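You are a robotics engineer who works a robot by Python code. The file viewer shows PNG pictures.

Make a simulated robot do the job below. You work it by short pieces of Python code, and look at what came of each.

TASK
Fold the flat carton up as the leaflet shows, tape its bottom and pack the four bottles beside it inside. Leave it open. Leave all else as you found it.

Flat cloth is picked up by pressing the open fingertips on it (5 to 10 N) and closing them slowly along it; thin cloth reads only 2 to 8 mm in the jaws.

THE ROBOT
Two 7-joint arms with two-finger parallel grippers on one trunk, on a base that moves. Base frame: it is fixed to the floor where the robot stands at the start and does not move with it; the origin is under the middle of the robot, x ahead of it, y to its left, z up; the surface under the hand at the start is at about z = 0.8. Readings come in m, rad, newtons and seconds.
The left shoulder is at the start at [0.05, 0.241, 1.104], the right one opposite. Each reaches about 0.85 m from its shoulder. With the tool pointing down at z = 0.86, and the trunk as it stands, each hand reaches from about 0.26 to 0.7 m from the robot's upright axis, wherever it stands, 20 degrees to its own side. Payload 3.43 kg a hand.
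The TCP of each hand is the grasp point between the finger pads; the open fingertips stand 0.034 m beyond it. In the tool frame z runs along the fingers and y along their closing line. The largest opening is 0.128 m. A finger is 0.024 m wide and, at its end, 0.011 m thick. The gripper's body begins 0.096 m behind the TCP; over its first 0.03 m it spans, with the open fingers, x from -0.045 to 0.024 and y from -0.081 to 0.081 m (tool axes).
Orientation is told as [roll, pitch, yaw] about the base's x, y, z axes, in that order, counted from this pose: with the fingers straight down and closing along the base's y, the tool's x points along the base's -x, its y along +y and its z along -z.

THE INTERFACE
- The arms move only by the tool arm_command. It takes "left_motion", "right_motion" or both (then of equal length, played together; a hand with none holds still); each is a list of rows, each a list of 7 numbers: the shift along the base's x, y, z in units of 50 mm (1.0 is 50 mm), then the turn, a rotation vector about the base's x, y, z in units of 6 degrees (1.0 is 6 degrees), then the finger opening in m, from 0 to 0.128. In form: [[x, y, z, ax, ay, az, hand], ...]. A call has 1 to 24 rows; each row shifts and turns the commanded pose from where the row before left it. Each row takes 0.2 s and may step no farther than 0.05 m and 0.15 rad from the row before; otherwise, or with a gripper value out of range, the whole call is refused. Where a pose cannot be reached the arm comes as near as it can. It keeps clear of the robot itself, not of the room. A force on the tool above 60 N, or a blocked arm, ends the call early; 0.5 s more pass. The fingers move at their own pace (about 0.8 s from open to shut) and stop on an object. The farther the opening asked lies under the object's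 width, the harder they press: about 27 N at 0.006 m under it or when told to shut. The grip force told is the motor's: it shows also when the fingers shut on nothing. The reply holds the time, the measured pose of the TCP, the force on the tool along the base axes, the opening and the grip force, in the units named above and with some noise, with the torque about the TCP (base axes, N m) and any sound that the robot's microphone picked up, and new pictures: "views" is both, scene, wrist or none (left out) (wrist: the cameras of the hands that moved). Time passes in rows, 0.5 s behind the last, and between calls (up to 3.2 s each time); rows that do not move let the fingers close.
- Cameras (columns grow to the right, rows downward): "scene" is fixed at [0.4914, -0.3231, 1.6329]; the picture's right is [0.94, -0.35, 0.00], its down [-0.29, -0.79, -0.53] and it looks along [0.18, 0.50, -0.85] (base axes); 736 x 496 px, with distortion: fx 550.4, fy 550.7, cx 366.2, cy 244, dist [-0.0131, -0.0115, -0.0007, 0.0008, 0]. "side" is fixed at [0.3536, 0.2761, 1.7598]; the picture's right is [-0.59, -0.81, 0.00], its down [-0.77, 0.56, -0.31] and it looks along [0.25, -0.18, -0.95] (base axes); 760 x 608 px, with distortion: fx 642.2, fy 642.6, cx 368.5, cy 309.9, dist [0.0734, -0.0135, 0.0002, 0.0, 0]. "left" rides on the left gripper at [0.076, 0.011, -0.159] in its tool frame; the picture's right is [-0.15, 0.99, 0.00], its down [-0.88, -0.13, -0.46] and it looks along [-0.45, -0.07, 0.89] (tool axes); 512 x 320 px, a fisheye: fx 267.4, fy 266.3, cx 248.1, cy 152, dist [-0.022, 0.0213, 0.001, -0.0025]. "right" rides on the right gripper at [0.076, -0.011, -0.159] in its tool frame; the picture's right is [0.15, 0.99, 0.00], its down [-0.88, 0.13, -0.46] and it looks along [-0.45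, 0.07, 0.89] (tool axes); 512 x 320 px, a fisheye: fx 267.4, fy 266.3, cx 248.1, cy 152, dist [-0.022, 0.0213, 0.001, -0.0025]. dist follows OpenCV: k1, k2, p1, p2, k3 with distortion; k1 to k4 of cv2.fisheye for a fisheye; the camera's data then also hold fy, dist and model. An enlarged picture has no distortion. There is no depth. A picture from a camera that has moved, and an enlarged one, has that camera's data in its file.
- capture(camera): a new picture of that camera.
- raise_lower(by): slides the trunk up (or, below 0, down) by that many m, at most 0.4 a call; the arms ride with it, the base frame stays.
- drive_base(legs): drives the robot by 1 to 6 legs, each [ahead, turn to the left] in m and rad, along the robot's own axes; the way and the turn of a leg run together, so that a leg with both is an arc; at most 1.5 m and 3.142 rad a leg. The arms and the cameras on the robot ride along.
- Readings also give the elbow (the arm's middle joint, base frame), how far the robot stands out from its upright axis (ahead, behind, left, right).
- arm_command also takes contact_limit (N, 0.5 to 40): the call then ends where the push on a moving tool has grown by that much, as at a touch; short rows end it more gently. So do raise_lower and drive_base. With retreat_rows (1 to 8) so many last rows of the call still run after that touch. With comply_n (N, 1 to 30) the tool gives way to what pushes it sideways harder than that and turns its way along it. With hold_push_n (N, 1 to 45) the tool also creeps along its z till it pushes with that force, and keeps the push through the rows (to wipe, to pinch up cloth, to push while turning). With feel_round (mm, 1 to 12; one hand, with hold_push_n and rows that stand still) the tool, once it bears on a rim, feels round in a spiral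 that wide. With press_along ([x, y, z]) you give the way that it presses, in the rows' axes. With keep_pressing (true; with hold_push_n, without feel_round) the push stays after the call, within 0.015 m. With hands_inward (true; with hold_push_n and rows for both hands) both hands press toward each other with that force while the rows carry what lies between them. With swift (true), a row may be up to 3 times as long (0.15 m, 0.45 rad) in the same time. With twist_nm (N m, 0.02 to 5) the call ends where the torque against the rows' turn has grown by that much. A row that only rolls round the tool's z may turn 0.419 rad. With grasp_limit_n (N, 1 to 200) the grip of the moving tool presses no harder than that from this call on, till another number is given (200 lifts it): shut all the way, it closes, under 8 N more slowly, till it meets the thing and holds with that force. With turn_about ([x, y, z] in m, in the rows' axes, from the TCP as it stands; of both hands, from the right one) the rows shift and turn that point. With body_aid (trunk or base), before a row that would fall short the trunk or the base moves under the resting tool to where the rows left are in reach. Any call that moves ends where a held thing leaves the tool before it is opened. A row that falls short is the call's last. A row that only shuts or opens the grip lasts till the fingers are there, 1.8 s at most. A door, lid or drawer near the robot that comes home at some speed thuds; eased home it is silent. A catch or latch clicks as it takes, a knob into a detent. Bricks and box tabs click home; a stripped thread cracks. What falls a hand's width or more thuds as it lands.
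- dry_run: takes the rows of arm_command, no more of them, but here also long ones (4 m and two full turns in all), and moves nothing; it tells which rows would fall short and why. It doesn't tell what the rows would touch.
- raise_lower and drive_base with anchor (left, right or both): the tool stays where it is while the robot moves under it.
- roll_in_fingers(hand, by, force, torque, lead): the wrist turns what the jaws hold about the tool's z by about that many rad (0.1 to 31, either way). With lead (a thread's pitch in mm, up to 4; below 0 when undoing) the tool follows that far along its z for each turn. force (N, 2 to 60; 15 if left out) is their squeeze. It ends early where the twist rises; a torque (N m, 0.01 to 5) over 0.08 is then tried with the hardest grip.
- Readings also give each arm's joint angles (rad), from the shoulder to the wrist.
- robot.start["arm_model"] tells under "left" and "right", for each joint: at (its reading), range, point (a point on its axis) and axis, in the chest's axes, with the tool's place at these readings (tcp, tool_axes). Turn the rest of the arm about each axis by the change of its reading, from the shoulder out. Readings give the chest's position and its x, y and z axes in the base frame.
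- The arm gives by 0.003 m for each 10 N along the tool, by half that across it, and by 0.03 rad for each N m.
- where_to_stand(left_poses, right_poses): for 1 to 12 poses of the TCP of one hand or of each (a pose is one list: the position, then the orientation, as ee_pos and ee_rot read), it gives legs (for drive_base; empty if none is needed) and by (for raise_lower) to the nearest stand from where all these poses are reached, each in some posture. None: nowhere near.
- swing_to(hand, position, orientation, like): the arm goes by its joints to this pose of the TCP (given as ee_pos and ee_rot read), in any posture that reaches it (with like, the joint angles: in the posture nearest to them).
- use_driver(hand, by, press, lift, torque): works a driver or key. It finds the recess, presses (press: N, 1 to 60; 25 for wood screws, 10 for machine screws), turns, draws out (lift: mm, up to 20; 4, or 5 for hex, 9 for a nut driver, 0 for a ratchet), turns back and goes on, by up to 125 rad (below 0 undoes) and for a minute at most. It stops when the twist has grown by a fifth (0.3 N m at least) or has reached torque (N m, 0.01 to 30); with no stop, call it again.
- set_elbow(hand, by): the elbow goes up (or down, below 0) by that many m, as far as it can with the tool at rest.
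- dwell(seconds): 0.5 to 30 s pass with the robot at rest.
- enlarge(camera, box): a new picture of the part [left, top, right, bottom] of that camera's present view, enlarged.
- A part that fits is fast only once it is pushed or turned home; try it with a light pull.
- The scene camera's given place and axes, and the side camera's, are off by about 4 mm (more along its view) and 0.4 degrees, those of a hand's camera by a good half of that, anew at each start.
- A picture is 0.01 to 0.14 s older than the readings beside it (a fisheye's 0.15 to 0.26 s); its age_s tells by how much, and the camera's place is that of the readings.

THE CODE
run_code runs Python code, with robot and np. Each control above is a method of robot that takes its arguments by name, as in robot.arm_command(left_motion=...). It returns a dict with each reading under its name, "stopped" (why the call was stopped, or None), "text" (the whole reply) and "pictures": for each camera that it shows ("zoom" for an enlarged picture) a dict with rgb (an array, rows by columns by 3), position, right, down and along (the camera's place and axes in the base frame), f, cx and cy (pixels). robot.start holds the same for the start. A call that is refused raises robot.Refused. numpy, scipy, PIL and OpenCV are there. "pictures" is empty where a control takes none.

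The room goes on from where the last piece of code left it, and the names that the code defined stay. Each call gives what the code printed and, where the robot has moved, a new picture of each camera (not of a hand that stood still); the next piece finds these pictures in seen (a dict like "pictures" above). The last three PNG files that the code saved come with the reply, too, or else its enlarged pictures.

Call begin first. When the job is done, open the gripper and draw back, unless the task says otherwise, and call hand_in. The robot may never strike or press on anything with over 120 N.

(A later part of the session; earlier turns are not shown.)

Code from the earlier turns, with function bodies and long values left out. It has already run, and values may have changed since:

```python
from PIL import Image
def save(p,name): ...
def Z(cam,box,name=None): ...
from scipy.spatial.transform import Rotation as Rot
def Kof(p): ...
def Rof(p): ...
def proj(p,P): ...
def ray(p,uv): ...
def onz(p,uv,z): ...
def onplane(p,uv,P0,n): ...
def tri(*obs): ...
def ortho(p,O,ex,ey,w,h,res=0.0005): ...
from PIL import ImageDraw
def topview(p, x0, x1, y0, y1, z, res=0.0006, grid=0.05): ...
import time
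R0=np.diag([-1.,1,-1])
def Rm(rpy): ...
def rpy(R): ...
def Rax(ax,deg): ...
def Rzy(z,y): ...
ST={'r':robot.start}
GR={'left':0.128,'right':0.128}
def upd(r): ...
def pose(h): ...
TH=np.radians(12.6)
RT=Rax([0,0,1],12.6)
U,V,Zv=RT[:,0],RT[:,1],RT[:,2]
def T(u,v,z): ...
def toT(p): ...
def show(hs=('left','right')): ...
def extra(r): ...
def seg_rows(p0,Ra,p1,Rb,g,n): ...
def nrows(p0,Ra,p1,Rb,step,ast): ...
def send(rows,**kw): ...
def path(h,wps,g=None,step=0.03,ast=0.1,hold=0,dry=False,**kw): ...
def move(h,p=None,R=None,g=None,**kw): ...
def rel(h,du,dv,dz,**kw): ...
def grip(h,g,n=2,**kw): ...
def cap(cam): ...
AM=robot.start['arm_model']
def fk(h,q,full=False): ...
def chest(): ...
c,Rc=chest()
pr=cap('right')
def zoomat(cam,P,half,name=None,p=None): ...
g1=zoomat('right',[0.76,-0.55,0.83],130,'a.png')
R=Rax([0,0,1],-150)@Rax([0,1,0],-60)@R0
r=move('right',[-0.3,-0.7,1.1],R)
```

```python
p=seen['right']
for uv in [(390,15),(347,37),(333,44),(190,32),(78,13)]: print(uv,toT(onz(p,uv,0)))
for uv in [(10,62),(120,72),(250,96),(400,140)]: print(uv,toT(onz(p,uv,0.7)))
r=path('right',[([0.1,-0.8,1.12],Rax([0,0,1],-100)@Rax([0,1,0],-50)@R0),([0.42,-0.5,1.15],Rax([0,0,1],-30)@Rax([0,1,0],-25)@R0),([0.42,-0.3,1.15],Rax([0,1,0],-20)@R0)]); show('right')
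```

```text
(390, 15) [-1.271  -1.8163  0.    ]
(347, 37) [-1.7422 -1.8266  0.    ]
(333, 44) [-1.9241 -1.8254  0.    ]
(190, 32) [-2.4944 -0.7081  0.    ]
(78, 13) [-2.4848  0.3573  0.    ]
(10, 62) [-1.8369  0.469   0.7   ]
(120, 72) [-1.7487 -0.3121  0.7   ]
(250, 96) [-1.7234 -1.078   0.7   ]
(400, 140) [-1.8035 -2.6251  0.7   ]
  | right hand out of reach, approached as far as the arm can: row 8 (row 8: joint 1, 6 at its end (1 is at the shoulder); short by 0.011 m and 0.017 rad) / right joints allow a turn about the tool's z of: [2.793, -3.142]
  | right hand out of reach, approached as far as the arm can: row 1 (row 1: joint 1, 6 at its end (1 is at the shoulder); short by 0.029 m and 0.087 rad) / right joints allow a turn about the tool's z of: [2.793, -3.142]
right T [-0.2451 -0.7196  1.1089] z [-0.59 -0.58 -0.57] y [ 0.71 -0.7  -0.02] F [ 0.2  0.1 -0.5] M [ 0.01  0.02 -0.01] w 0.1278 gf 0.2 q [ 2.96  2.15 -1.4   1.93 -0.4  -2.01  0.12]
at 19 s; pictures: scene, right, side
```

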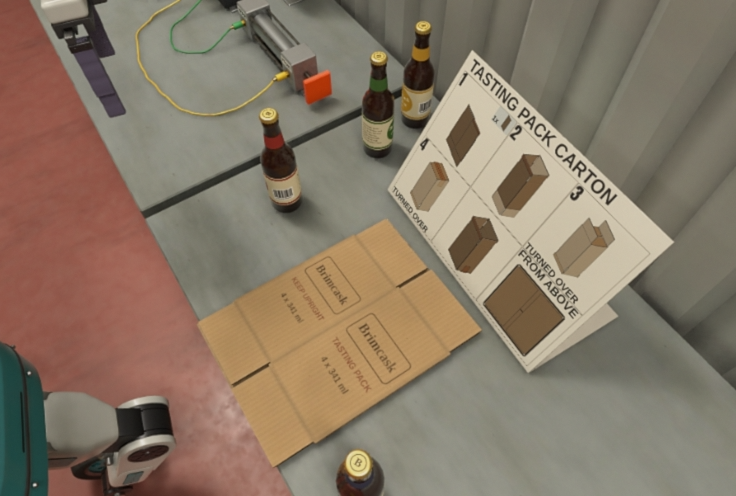

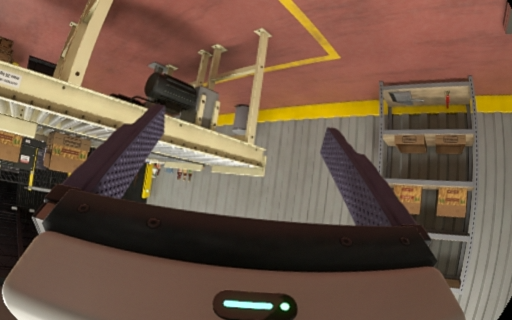

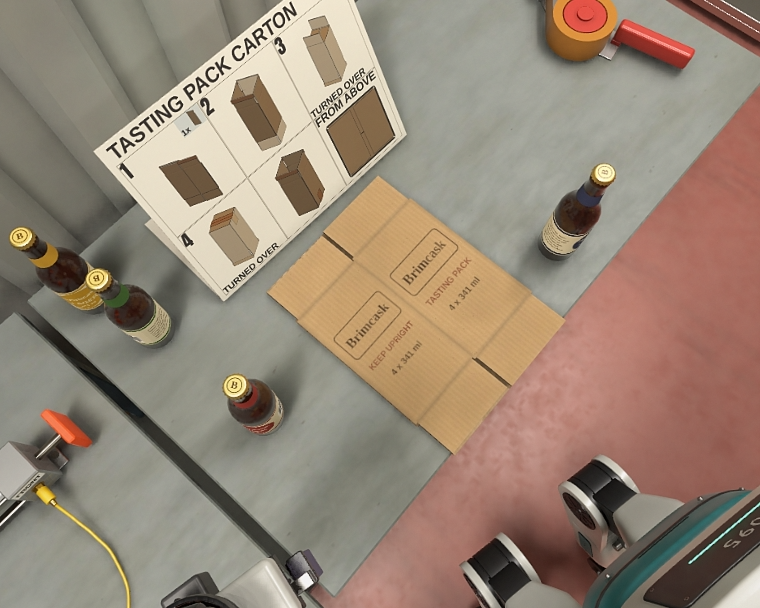

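```python
LIM=np.array(AM['left']['range'])
def ik(h,p,R,q0,ch=None,it=60,w0=0.0,qn=None):
    c,Rc=ch or chest(); pt=Rc.T@(np.array(p)-c); Rt=Rc.T@R; q=np.array(q0,float)
    for i in range(it):
        pp,RR,pts,axs=fk(h,q,True)
        e=np.r_[pt-pp,0.3*Rot.from_matrix(Rt@RR.T).as_rotvec()]
        J=np.vstack([np.cross(axs,pp-pts).T,0.3*axs.T])
        free=np.ones(7,bool)
        for k in range(3):
            Jf=J*free; Ji=Jf.T@np.linalg.inv(Jf@Jf.T+1e-4*np.eye(6)); dq=Ji@e
            if w0>0 and i<it-12:
                mid=LIM.mean(1); hw=(LIM[:,1]-LIM[:,0])/2; g=-((q-mid)/hw)**5*w0 if qn is None else (qn-q)*w0
                dq+=(np.diag(free*1.)-Ji@Jf)@g
            bad=((q+dq<LIM[:,0]+0.02)&(dq<0))|((q+dq>LIM[:,1]-0.02)&(dq>0))
            if not (bad&free).any(): break
            free&=~bad
        m=np.abs(dq).max()
        if m>0.3: dq*=0.3/m
        q=np.clip(q+dq,LIM[:,0]+0.02,LIM[:,1]-0.02)
        if np.linalg.norm(e)<2e-4 and (w0==0 or i>=it-12): break
    return q,float(np.linalg.norm(e))
def margin(q): return float(np.min(np.minimum(q-LIM[:,0],LIM[:,1]-q)))
def sols(h,p,R,ch=None,n=16,seed=0):
    rg=np.random.default_rng(seed); out=[]; c,Rc=ch or chest()
    for i in range(n):
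        q0=rg.uniform(LIM[:,0]*0.7,LIM[:,1]*0.7); q0[3]=1.2
        q,e=ik(h,p,R,q0,ch,it=50,w0=0.5)
        if e<1e-3 and all(np.abs(q-o[0]).max()>0.35 for o in out): out.append((q,margin(q),toT(c+Rc@fk(h,q,True)[2][3])))
    return sorted(out,key=lambda o:-o[1])
def swing(h,p,R,like=None):
    kw={} if like is None else {'like':[float(a) for a in like]}
    r=upd(robot.swing_to(hand=h,position=[float(a) for a in p],orientation=[float(a) for a in rpy(R)],**kw)); extra(r); return r
t=time.time()
for s in sols('right',[0.42,-0.35,1.15],Rax([0,1,0],-20)@R0): print(s)
print(time.time()-t)
r=swing('right',[0.1,-0.8,1.12],Rax([0,0,1],-100)@Rax([0,1,0],-50)@R0,[1.68,2.09,-1.05,1.73,0.73,-1.84,0.98]); show('right')
```

```text
(array([-0.156 ,  2.1437,  0.6884,  1.8082,  2.075 , -1.5501,  0.5615]), 0.4219799961037589, array([-0.0172, -0.5033,  1.2784]))
(array([ 2.3192,  1.1541, -1.5735,  1.8082, -1.3203,  1.882 , -2.4484]), 0.12512627782710228, array([ 0.0388, -0.5381,  1.2021]))
0.8243508338928223
right T [-0.0772 -0.8021  1.1204] z [-0.29 -0.7  -0.65] y [ 0.92 -0.39  0.  ] F [ 0.7  0.  -0.2] M [ 0.    0.02 -0.02] w 0.1278 gf 0.1 q [ 1.53  2.15 -1.02  1.74  0.83 -1.76  1.06]
at 22 s; pictures: scene, right, side
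```

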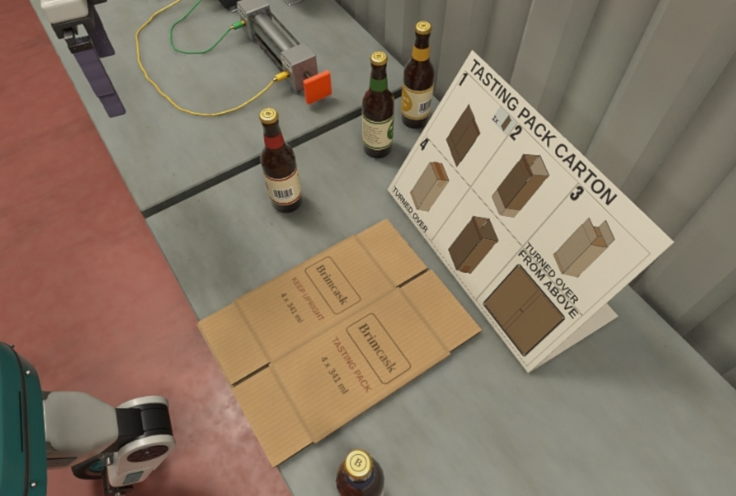

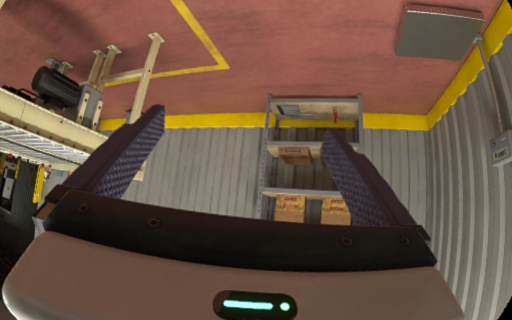

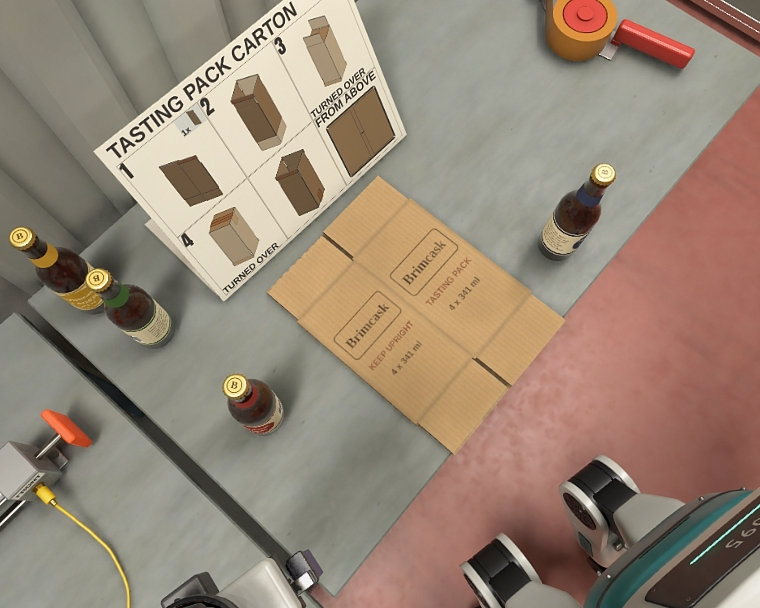

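```python
r=swing('right',[0.36,-0.42,1.15],Rax([0,1,0],-20)@R0,[-0.156,2.14,0.5,1.8,2.075,-1.55,0.56]); show('right')
def base(): return np.array(ST['r']['robot x, y, heading'])
def drive(legs,**kw):
    r=upd(robot.drive_base(legs=[[float(a),float(b)] for a,b in legs],**kw)); extra(r)
    b=base(); print('base T',toT([b[0],b[1],0])[:2],'head',round(np.degrees(b[2]-TH),1),r['stopped']); return r
def wrap(a): return (a+np.pi)%(2*np.pi)-np.pi
def goto(u,v,hd=0,**kw):
    b=base(); g=T(u,v,0)[:2]; d=g-b[:2]; L=np.linalg.norm(d); legs=[]; a=b[2]
    if L>0.004:
        a=np.arctan2(d[1],d[0])
        if abs(wrap(a-b[2]))>np.pi/2: a=wrap(a+np.pi); L=-L
        legs=[[0,wrap(a-b[2])],[L,0]]
    legs.append([0,wrap(TH+np.radians(hd)-a)])
    return drive([l for l in legs if abs(l[0])+abs(l[1])>1e-3],**kw)
goto(-0.35,0.0,0); show()
```

```text
right T [ 0.2605 -0.4886  1.1507] z [ 0.34 -0.08 -0.94] y [ 0.22  0.98 -0.  ] F [0.2 0.4 0. ] M [-0.01 -0.05  0.02] w 0.1278 gf 0.0 q [ 0.15  1.88  0.55  1.87  1.97 -1.79  0.46]
base T [-0.3501 -0.0007] head 0.3 None
left T [0.0062 0.4164 1.1066] z [ 0. -0. -1.] y [-0.  1. -0.] F [0.6 0.3 1.3] M [-0.02  0.06 -0.01] w 0.1284 gf 0.1 q [-0.04  2.13  0.39  1.73  2.19 -1.76  0.34]
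right T [ 0.0119 -0.4197  1.1489] z [ 0.34 -0.   -0.94] y [0. 1. 0.] F [ 0.4  0.5 -0.7] M [-0.02 -0.02 -0.01] w 0.1278 gf 0.0 q [ 0.15  1.88  0.55  1.87  1.97 -1.79  0.46]
at 28 s; pictures: scene, right, left, side
```

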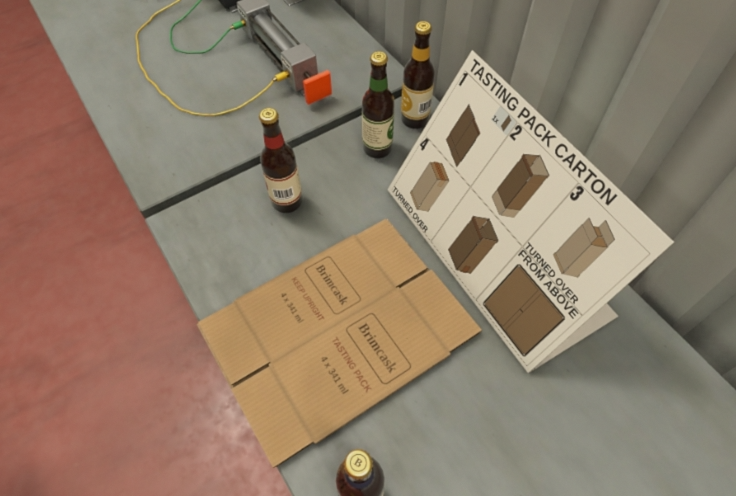

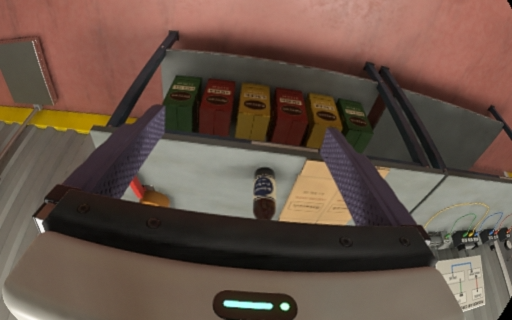

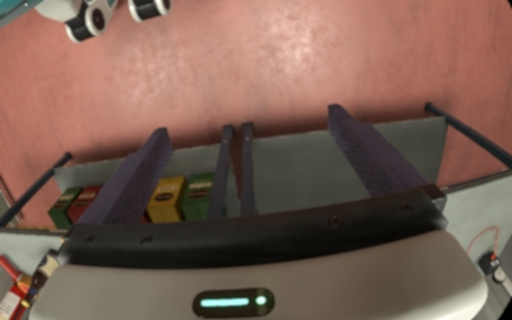

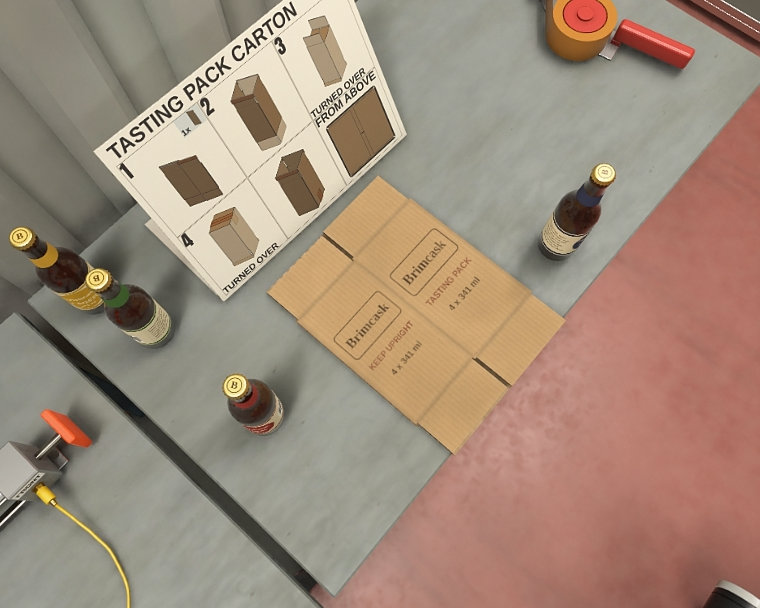

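```python
def Rd(pitch=0,yaw=0,roll=0):
    # table frame: fingers down, tilted forward by pitch, yawed, rolled about own z
    return RT@Rax([0,0,1],yaw)@Rax([0,1,0],-pitch)@R0@Rax([0,0,1],roll)
r=path('right',[(T(0.22,-0.25,1.0),Rd(50)),(T(0.28,-0.085,0.835),Rd(63))]); show('right')
e1=zoomat('right',T(0.38,-0.09,0.805),170,'a.png')
e2=zoomat('right',T(0.38,-0.09,0.805),50,'b.png')
e3=zoomat('right',T(0.38,-0.2,0.805),50,'c.png')
```

```text
| right hand out of reach, approached as far as the arm can: row 16 (row 16: joint 1, 2 at its end (1 is at the shoulder); short by 0.006 m and 0.0 rad) / right joints allow a turn about the tool's z of: [1.047, -4.887]
right T [ 0.2498 -0.1627  0.9137] z [ 0.84  0.   -0.55] y [-0.  1.  0.] F [-0.2 -0.7  0.1] M [-0.   -0.05 -0.02] w 0.1278 gf 0.1 q [-1.15  2.57  0.85  1.99  0.55 -1.02  1.93]
at 32 s; pictures: scene, right, side, a.png, b.png, c.png
```

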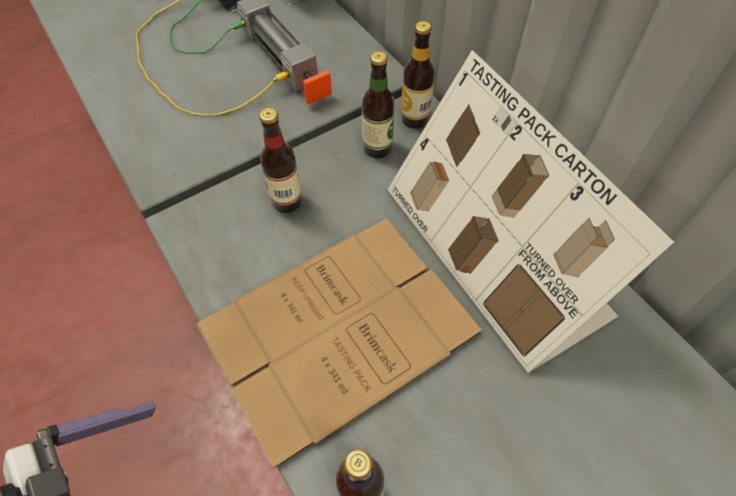

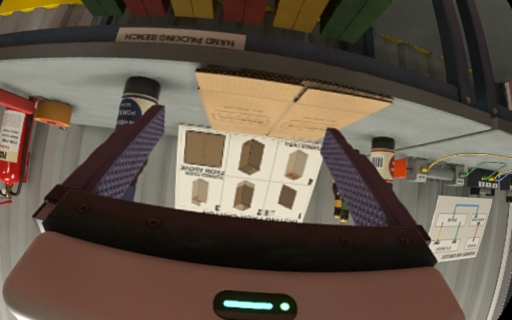

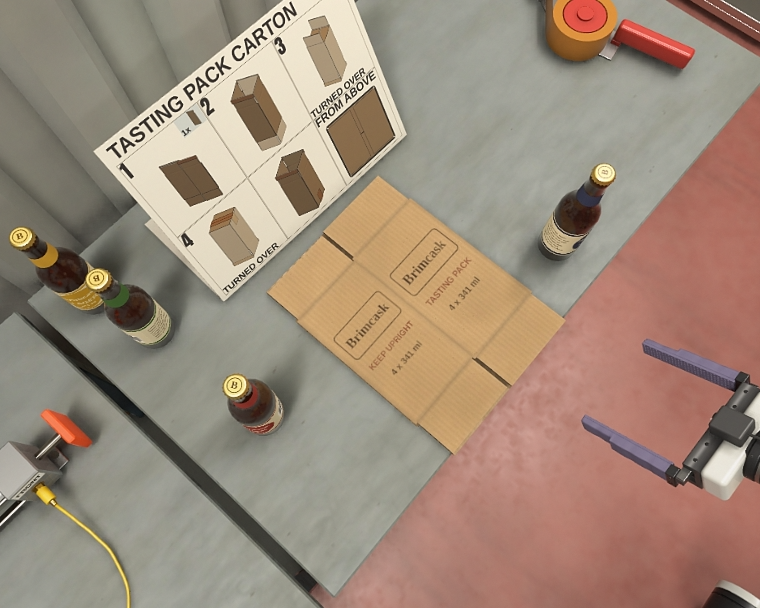

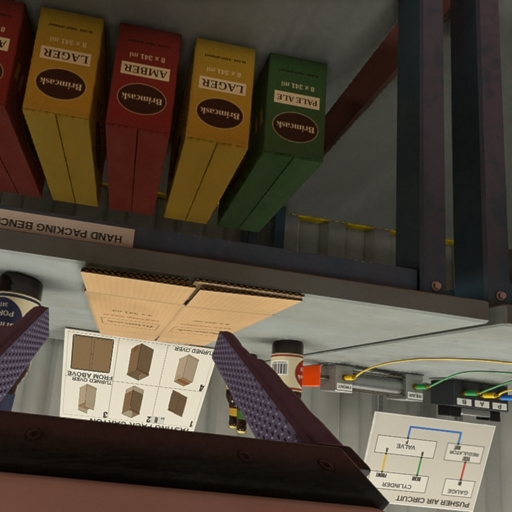

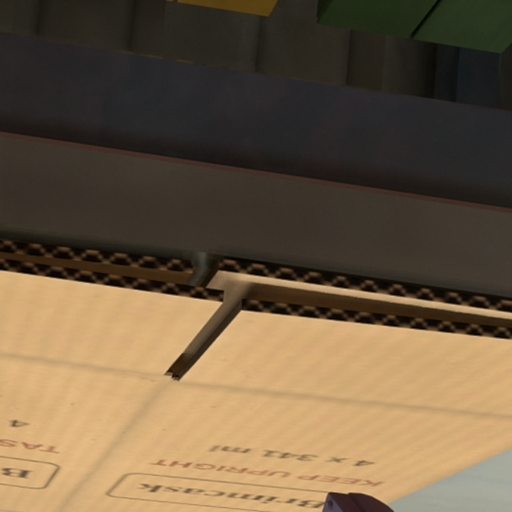

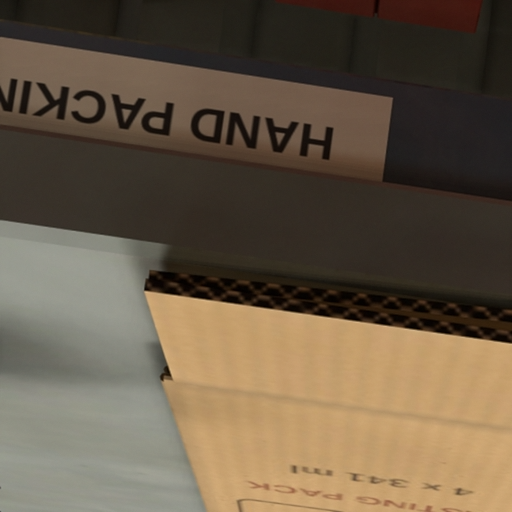

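```python
for s in sols('right',T(0.27,-0.1,0.85),Rd(63)): print(s)
for s in sols('right',T(0.27,-0.1,0.85),Rd(63,25)): print(s)
def frontview(p,u,v0,v1,z0,z1,res=0.0003,grid=0.01):
    im=ortho(p,T(u,v1,z1),-V,-Zv,v1-v0,z1-z0,res); I=Image.fromarray(im); d=ImageDraw.Draw(I)
    for z in np.arange(np.ceil(z0/grid)*grid,z1,grid): d.text((0,(z1-z)/res),'%.2f'%z,fill=(255,255,0)); d.line([0,(z1-z)/res,30,(z1-z)/res],fill=(0,255,255))
    for v in np.arange(np.ceil(v0/0.02)*0.02,v1,0.02): d.text(((v1-v)/res,0),'%.2f'%v,fill=(255,255,0)); d.line([(v1-v)/res,0,(v1-v)/res,20],fill=(0,255,255))
    return I
e4=zoomat('right',T(0.38,-0.09,0.805),110)
frontview(e4,0.378,-0.26,0.07,0.76,0.84,0.00022).save('a.png')
```

```text
(array([ 0.4969,  0.2049, -0.6813,  1.7905, -0.2467, -1.2069,  0.7652]), 0.6063673263414741, array([-0.1395, -0.293 ,  0.8411]))
(array([ 0.4434,  0.3405, -0.487 ,  1.8063,  0.3638, -0.9289,  0.1825]), 0.7069559944645001, array([-0.1563, -0.337 ,  0.8436]))
(array([ 0.8643,  0.6968, -1.1297,  1.8063,  0.3138, -0.7467,  0.8512]), 0.7069270488739585, array([-0.1035, -0.4273,  0.9474]))
(array([ 0.8935,  0.7068, -1.1683,  1.8067, -2.8346,  0.7395, -2.2551]), 0.027745702661940097, array([-0.1008, -0.4295,  0.9536]))
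at 32 s; pictures: a.png
```

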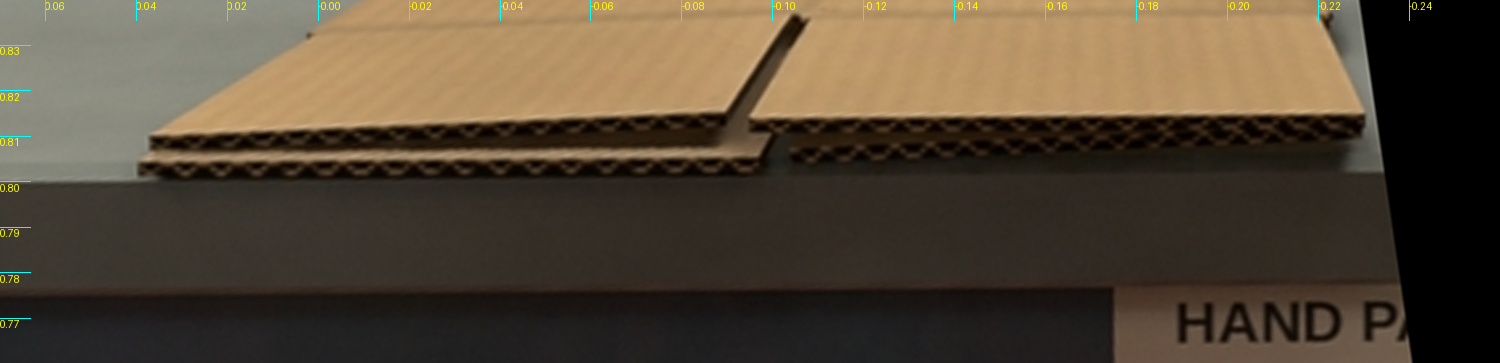

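```python
r=move('right',T(0.10,-0.36,1.1),Rd(25)); show('right')
goto(-0.33,-0.45,0)
goto(0.06,-0.45,0); show()
for s in sols('right',T(0.74,-0.70,1.0),Rd(15)): print(s)
```

```text
| right joints allow a turn about the tool's z of: [2.443, -3.665]
right T [ 0.0993 -0.3602  1.1003] z [ 0.42  0.   -0.91] y [-0.  1.  0.] F [-0.9  0.8 -0.6] M [ 0.02 -0.03  0.01] w 0.1278 gf 0.0 q [-0.3   2.    0.76  1.91  1.86 -1.45  0.62]
base T [-0.3279 -0.4521] head -1.0 None
base T [ 0.0605 -0.4463] head 0.0 None
left T [ 0.4141 -0.029   1.1055] z [ 0. -0. -1.] y [-0.  1. -0.] F [0.8 1.4 0.4] M [-0.01  0.   -0.01] w 0.1284 gf 0.1 q [-0.04  2.13  0.39  1.73  2.19 -1.77  0.34]
right T [ 0.51   -0.8067  1.0986] z [ 0.42 -0.   -0.91] y [-0.  1. -0.] F [-0.1 -0.9  0.5] M [-0.    0.03 -0.03] w 0.1278 gf 0.1 q [-0.3   2.    0.76  1.91  1.86 -1.45  0.62]
(array([ 1.7573,  0.3879, -1.4875,  0.7472,  1.4826, -1.5566,  0.3588]), 0.45056513576777957, array([ 0.3994, -0.7866,  1.1593]))
(array([ 1.8096,  0.3884, -1.6328,  0.7471, -1.534 ,  1.507 , -2.7816]), 0.22038686635867188, array([ 0.3967, -0.7868,  1.1715]))
at 48 s; pictures: scene, right, left, side
```

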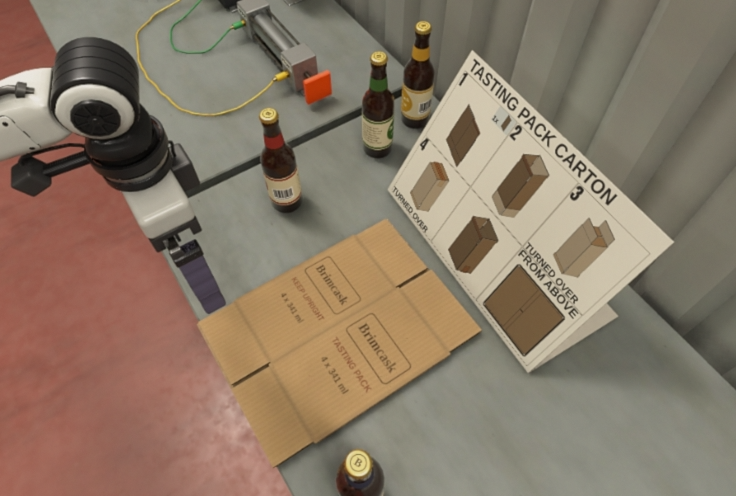

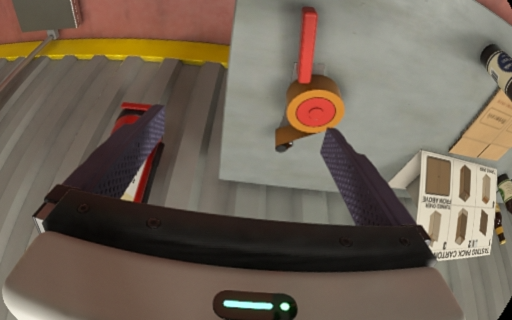

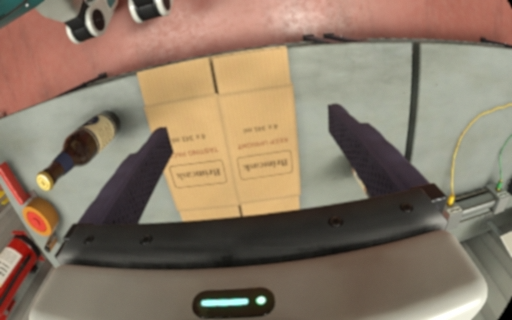

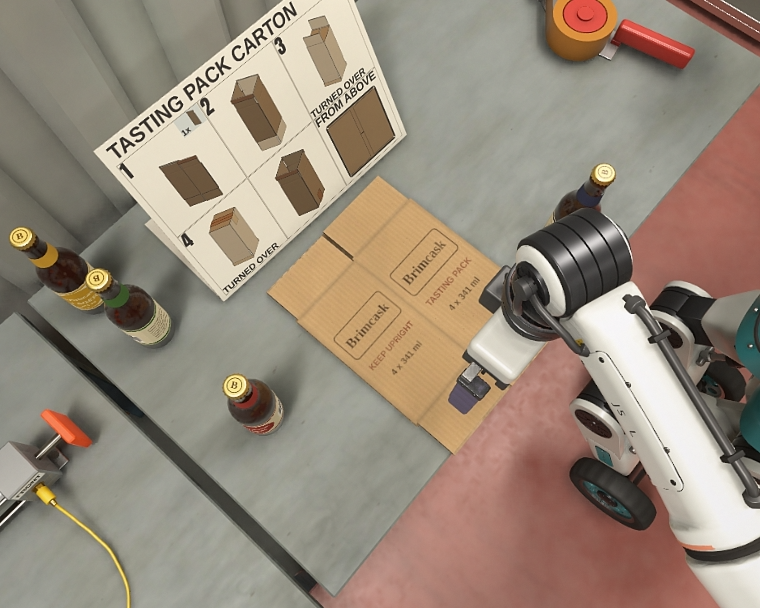

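```python
r=move('right',T(0.76,-0.74,0.97),Rd(12)); show('right')
g2=zoomat('right',T(0.70,-0.72,0.83),130,'a.png')
g3=zoomat('right',T(0.76,-0.73,0.83),50,'b.png')
```

```text
| right hand out of reach, approached as far as the arm can: row 9 (row 9: joint 1, 2 at its end (1 is at the shoulder); short by 0.031 m and 0.035 rad) / right joints allow a turn about the tool's z of: [2.618, -3.316]
right T [ 0.7078 -0.7535  0.9971] z [ 0.25  0.   -0.97] y [0. 1. 0.] F [-0.1 -0.1  0.1] M [ 0.01 -0.02 -0.04] w 0.1278 gf 0.1 q [-1.15  2.57  1.16  0.99  1.87 -1.38  0.36]
at 51 s; pictures: scene, right, side, a.png, b.png
```

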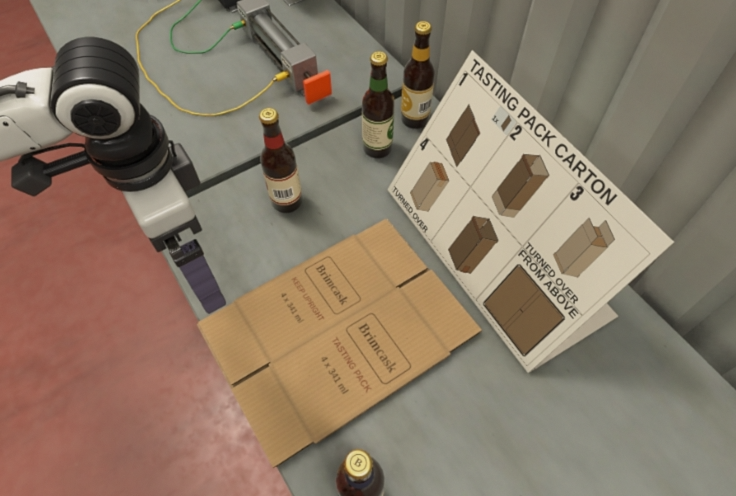

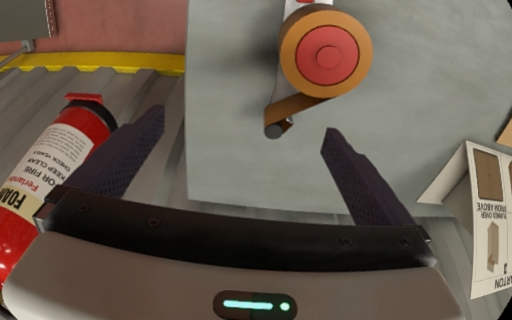

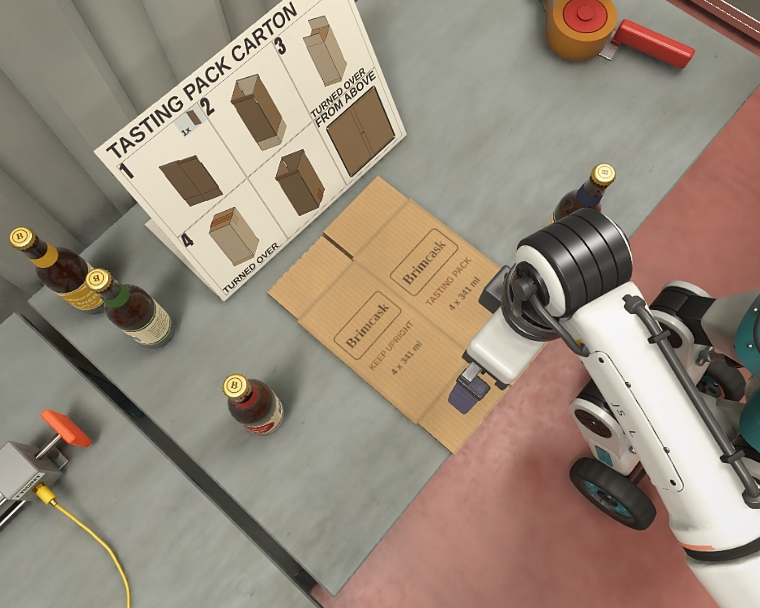

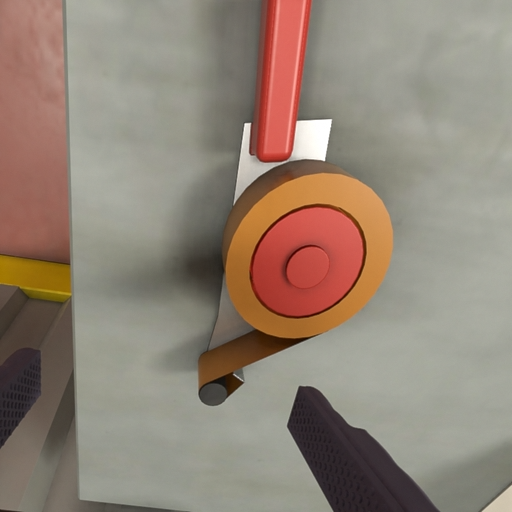

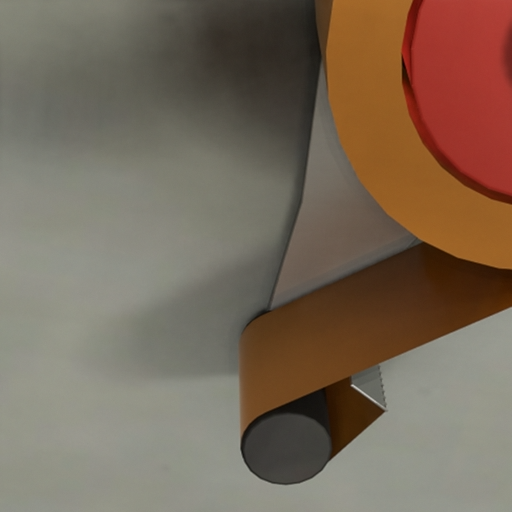

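```python
r=move('right',T(0.62,-0.75,1.06),Rd(15)); 
r=swing('right',T(0.62,-0.74,1.06),Rd(15),[1.6,0.6,-1.4,1.2,1.5,-1.6,0.4]); show('right')
r=upd(robot.raise_lower(by=-0.05))
for yaw in (90,-90,60,-60,0):
    R=Rd(0,yaw); p=T(0.765,-0.72,1.12)-R@np.array([0.076,-0.011,-0.159])
    print(yaw,toT(p),[ (s[0].round(2),round(s[1],2)) for s in sols('right',p,R,n=8)])
```

```text
| right joints allow a turn about the tool's z of: [2.443, -3.491]
right T [ 0.62   -0.7409  1.0603] z [ 0.26  0.   -0.97] y [0. 1. 0.] F [ 0.4  0.6 -0.2] M [-0.02  0.02  0.01] w 0.1278 gf 0.0 q [ 1.86  0.8  -1.41  1.42  1.56 -1.75  0.63]
90 [ 0.754 -0.644  0.961] []
-90 [ 0.776 -0.796  0.961] []
60 [ 0.7935 -0.6487  0.961 ] []
-60 [ 0.8125 -0.7803  0.961 ] []
0 [ 0.841 -0.709  0.961] []
at 59 s; pictures: scene, right, left, side
```

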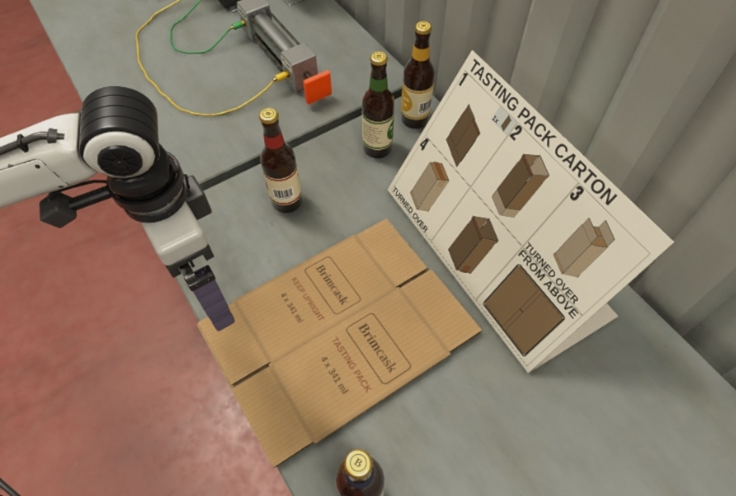

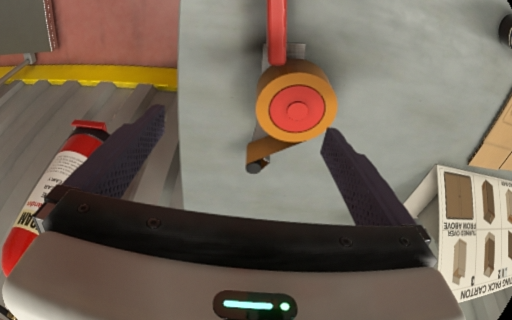

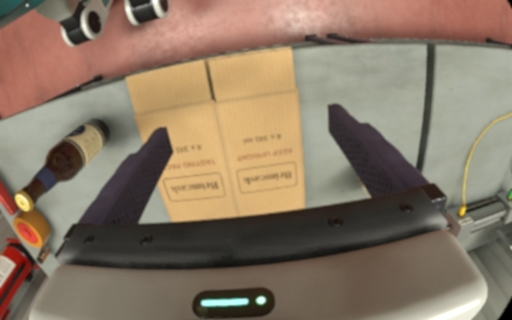

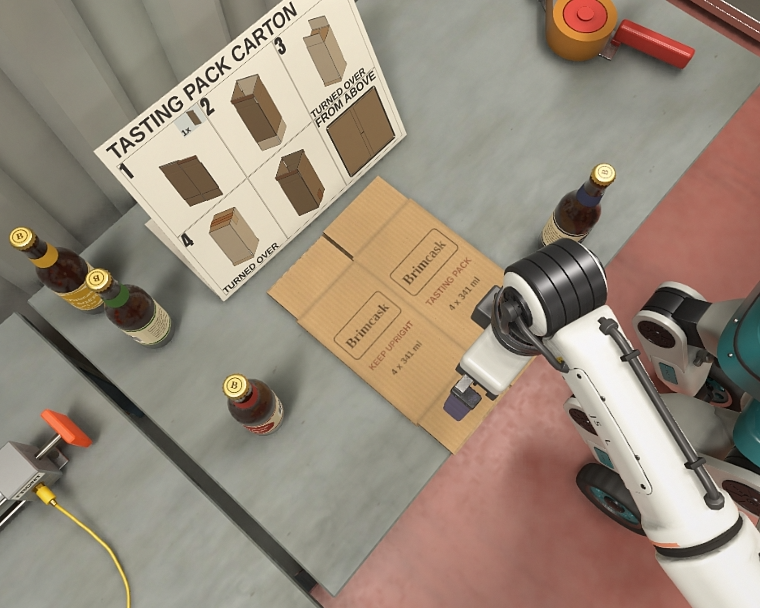

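```python
r=move('right',T(0.74,-0.70,0.95),Rd(12)); show('right')
g4=zoomat('right',T(0.75,-0.72,0.84),45,'a.png')
g4w=zoomat('right',T(0.69,-0.71,0.84),110)
r=move('right',T(0.75,-0.64,0.93),Rd(25,-70)); show('right')
g5=zoomat('right',T(0.755,-0.72,0.83),50,'b.png')
g5w=zoomat('right',T(0.66,-0.72,0.83),150,'c.png')
```

```text
| right joints allow a turn about the tool's z of: [2.618, -3.142]
right T [ 0.7403 -0.701   0.9492] z [ 0.2  -0.   -0.98] y [ 0.  1. -0.] F [0.1 0.4 0.2] M [-0.01  0.01  0.03] w 0.1278 gf 0.0 q [ 1.76  0.3  -1.47  0.56  1.47 -1.61  0.26]
  | right hand out of reach, approached as far as the arm can: row 12 (row 12: the arm is stretched; short by 0.004 m and 0.07 rad) / right joints allow a turn about the tool's z of: [1.745, -4.363]
right T [ 0.745  -0.6485  0.9331] z [ 0.19 -0.35 -0.92] y [ 0.86  0.51 -0.02] F [-0.4  0.9  0.6] M [-0.01  0.01  0.  ] w 0.1278 gf 0.1 q [ 1.74 -0.08 -1.65  0.25  1.29 -1.63  1.32]
at 63 s; pictures: scene, right, side, a.png, b.png, c.png
```

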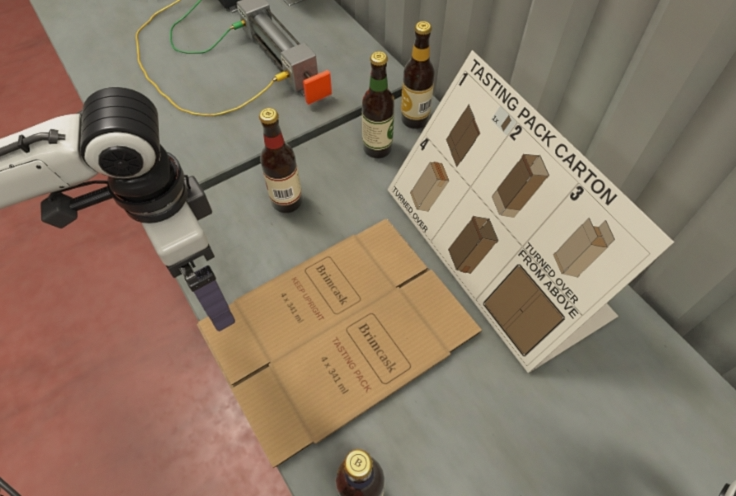

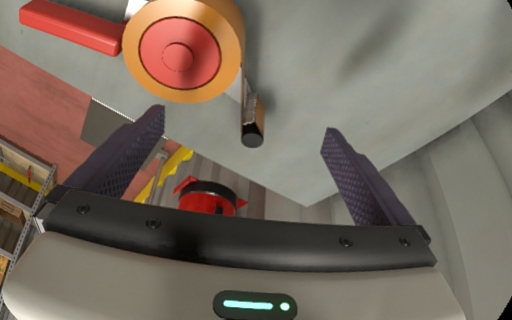

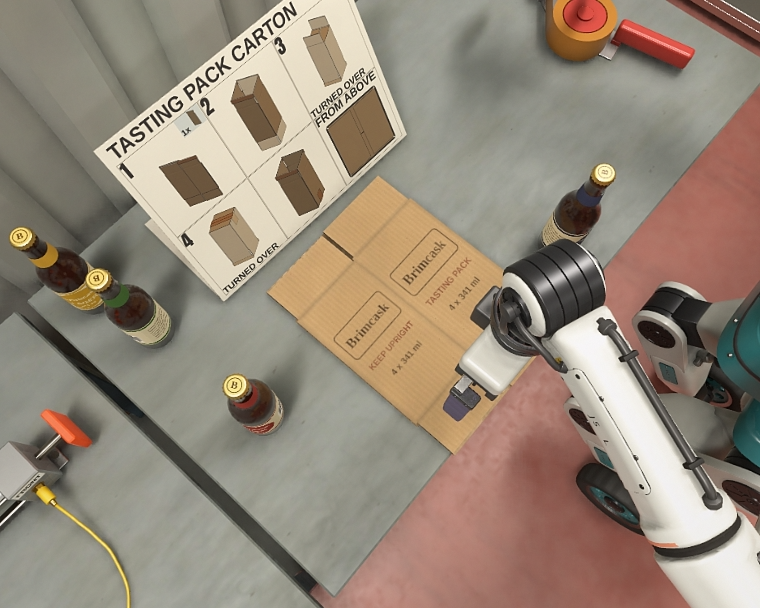

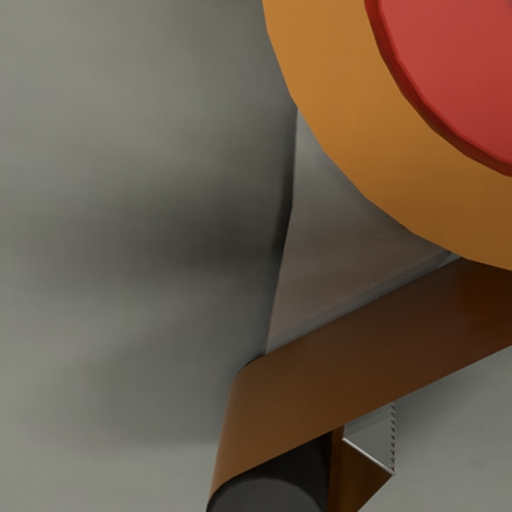

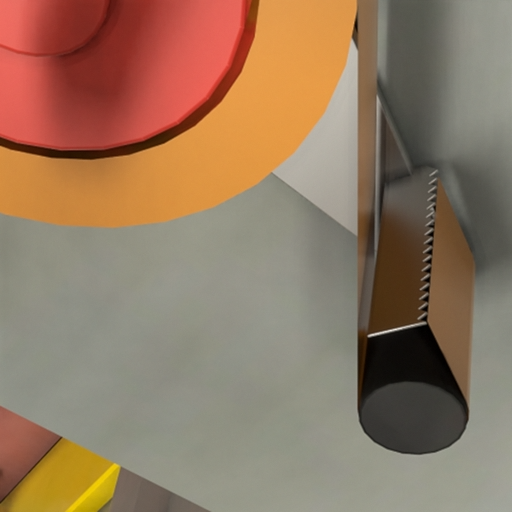

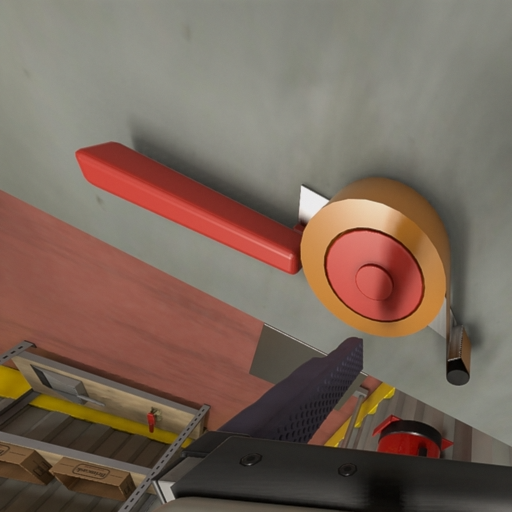

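```python
for k,obs in {'roller_top':[(g3,(286,447)),(g5,(414,417)),(g2,(212,393)),(g5w,(457,376))],
 'blade_tip_top':[(g3,(386,410)),(g4,(392,474)),(g5,(426,323))],
 'blade_root_top':[(g3,(352,386)),(g4,(343,438)),(g5,(369,336))],
 'hub':[(g2,(307,267)),(g5w,(373,283))],
 'plate_corner':[(g2,(332,119)),(g5w,(301,184))],
 }.items():
    P,e=tri(*obs); print(k,toT(P),e)
print('blade bottom',toT(onz(g5,(436,170),0.805)))
def topT(p,u0,u1,v0,v1,z,res=0.0004,grid=0.02):
    im=ortho(p,T(u1,v1,z),-V,-U,v1-v0,u1-u0,res)
    I=Image.fromarray(im); d=ImageDraw.Draw(I)
    for x in np.arange(np.ceil(u0/grid)*grid,u1,grid):
        for y in np.arange(np.ceil(v0/grid)*grid,v1,grid):
            a,b=(v1-y)/res,(u1-x)/res; d.line([a-2,b,a+2,b],fill=(0,0,255)); d.line([a,b-2,a,b+2],fill=(0,0,255))
        d.text((0,(u1-x)/res),'%.2f'%x,fill=(255,255,0))
    for y in np.arange(np.ceil(v0/grid)*grid,v1,grid): d.text(((v1-y)/res,0),'%.2f'%y,fill=(255,255,0))
    return I
def hcat(L,name):
    L=[np.array(i) for i in L]; H=max(i.shape[0] for i in L)
    Image.fromarray(np.hstack([np.pad(i,((0,H-i.shape[0]),(0,4),(0,0))) for i in L])).save(name)
gs=Z('side',[520,0,720,120])
hcat([topT(p,0.48,0.82,-0.80,-0.62,0.857) for p in (g2,g5w,gs)],'a.png')
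hcat([topT(p,0.48,0.82,-0.80,-0.62,0.845) for p in (g2,g5w,gs,g1)],'b.png')
hcat([topT(p,0.48,0.82,-0.80,-0.62,0.803) for p in (g2,g5w,gs,g1)],'c.png')
```

```text
roller_top [ 0.7956 -0.7141  0.8543] [0.0017, 0.0004, 0.0011, 0.0024]
blade_tip_top [ 0.7805 -0.6903  0.8546] [0.0009, 0.001, 0.0017]
blade_root_top [ 0.7739 -0.7008  0.8552] [0.0011, 0.0008, 0.0018]
hub [ 0.6806 -0.6738  0.8566] [0.002, 0.002]
plate_corner [ 0.6054 -0.6728  0.8031] [0.0025, 0.0025]
blade bottom [ 0.7777 -0.6894  0.805 ]
at 63 s; pictures: a.png, b.png, c.png
```

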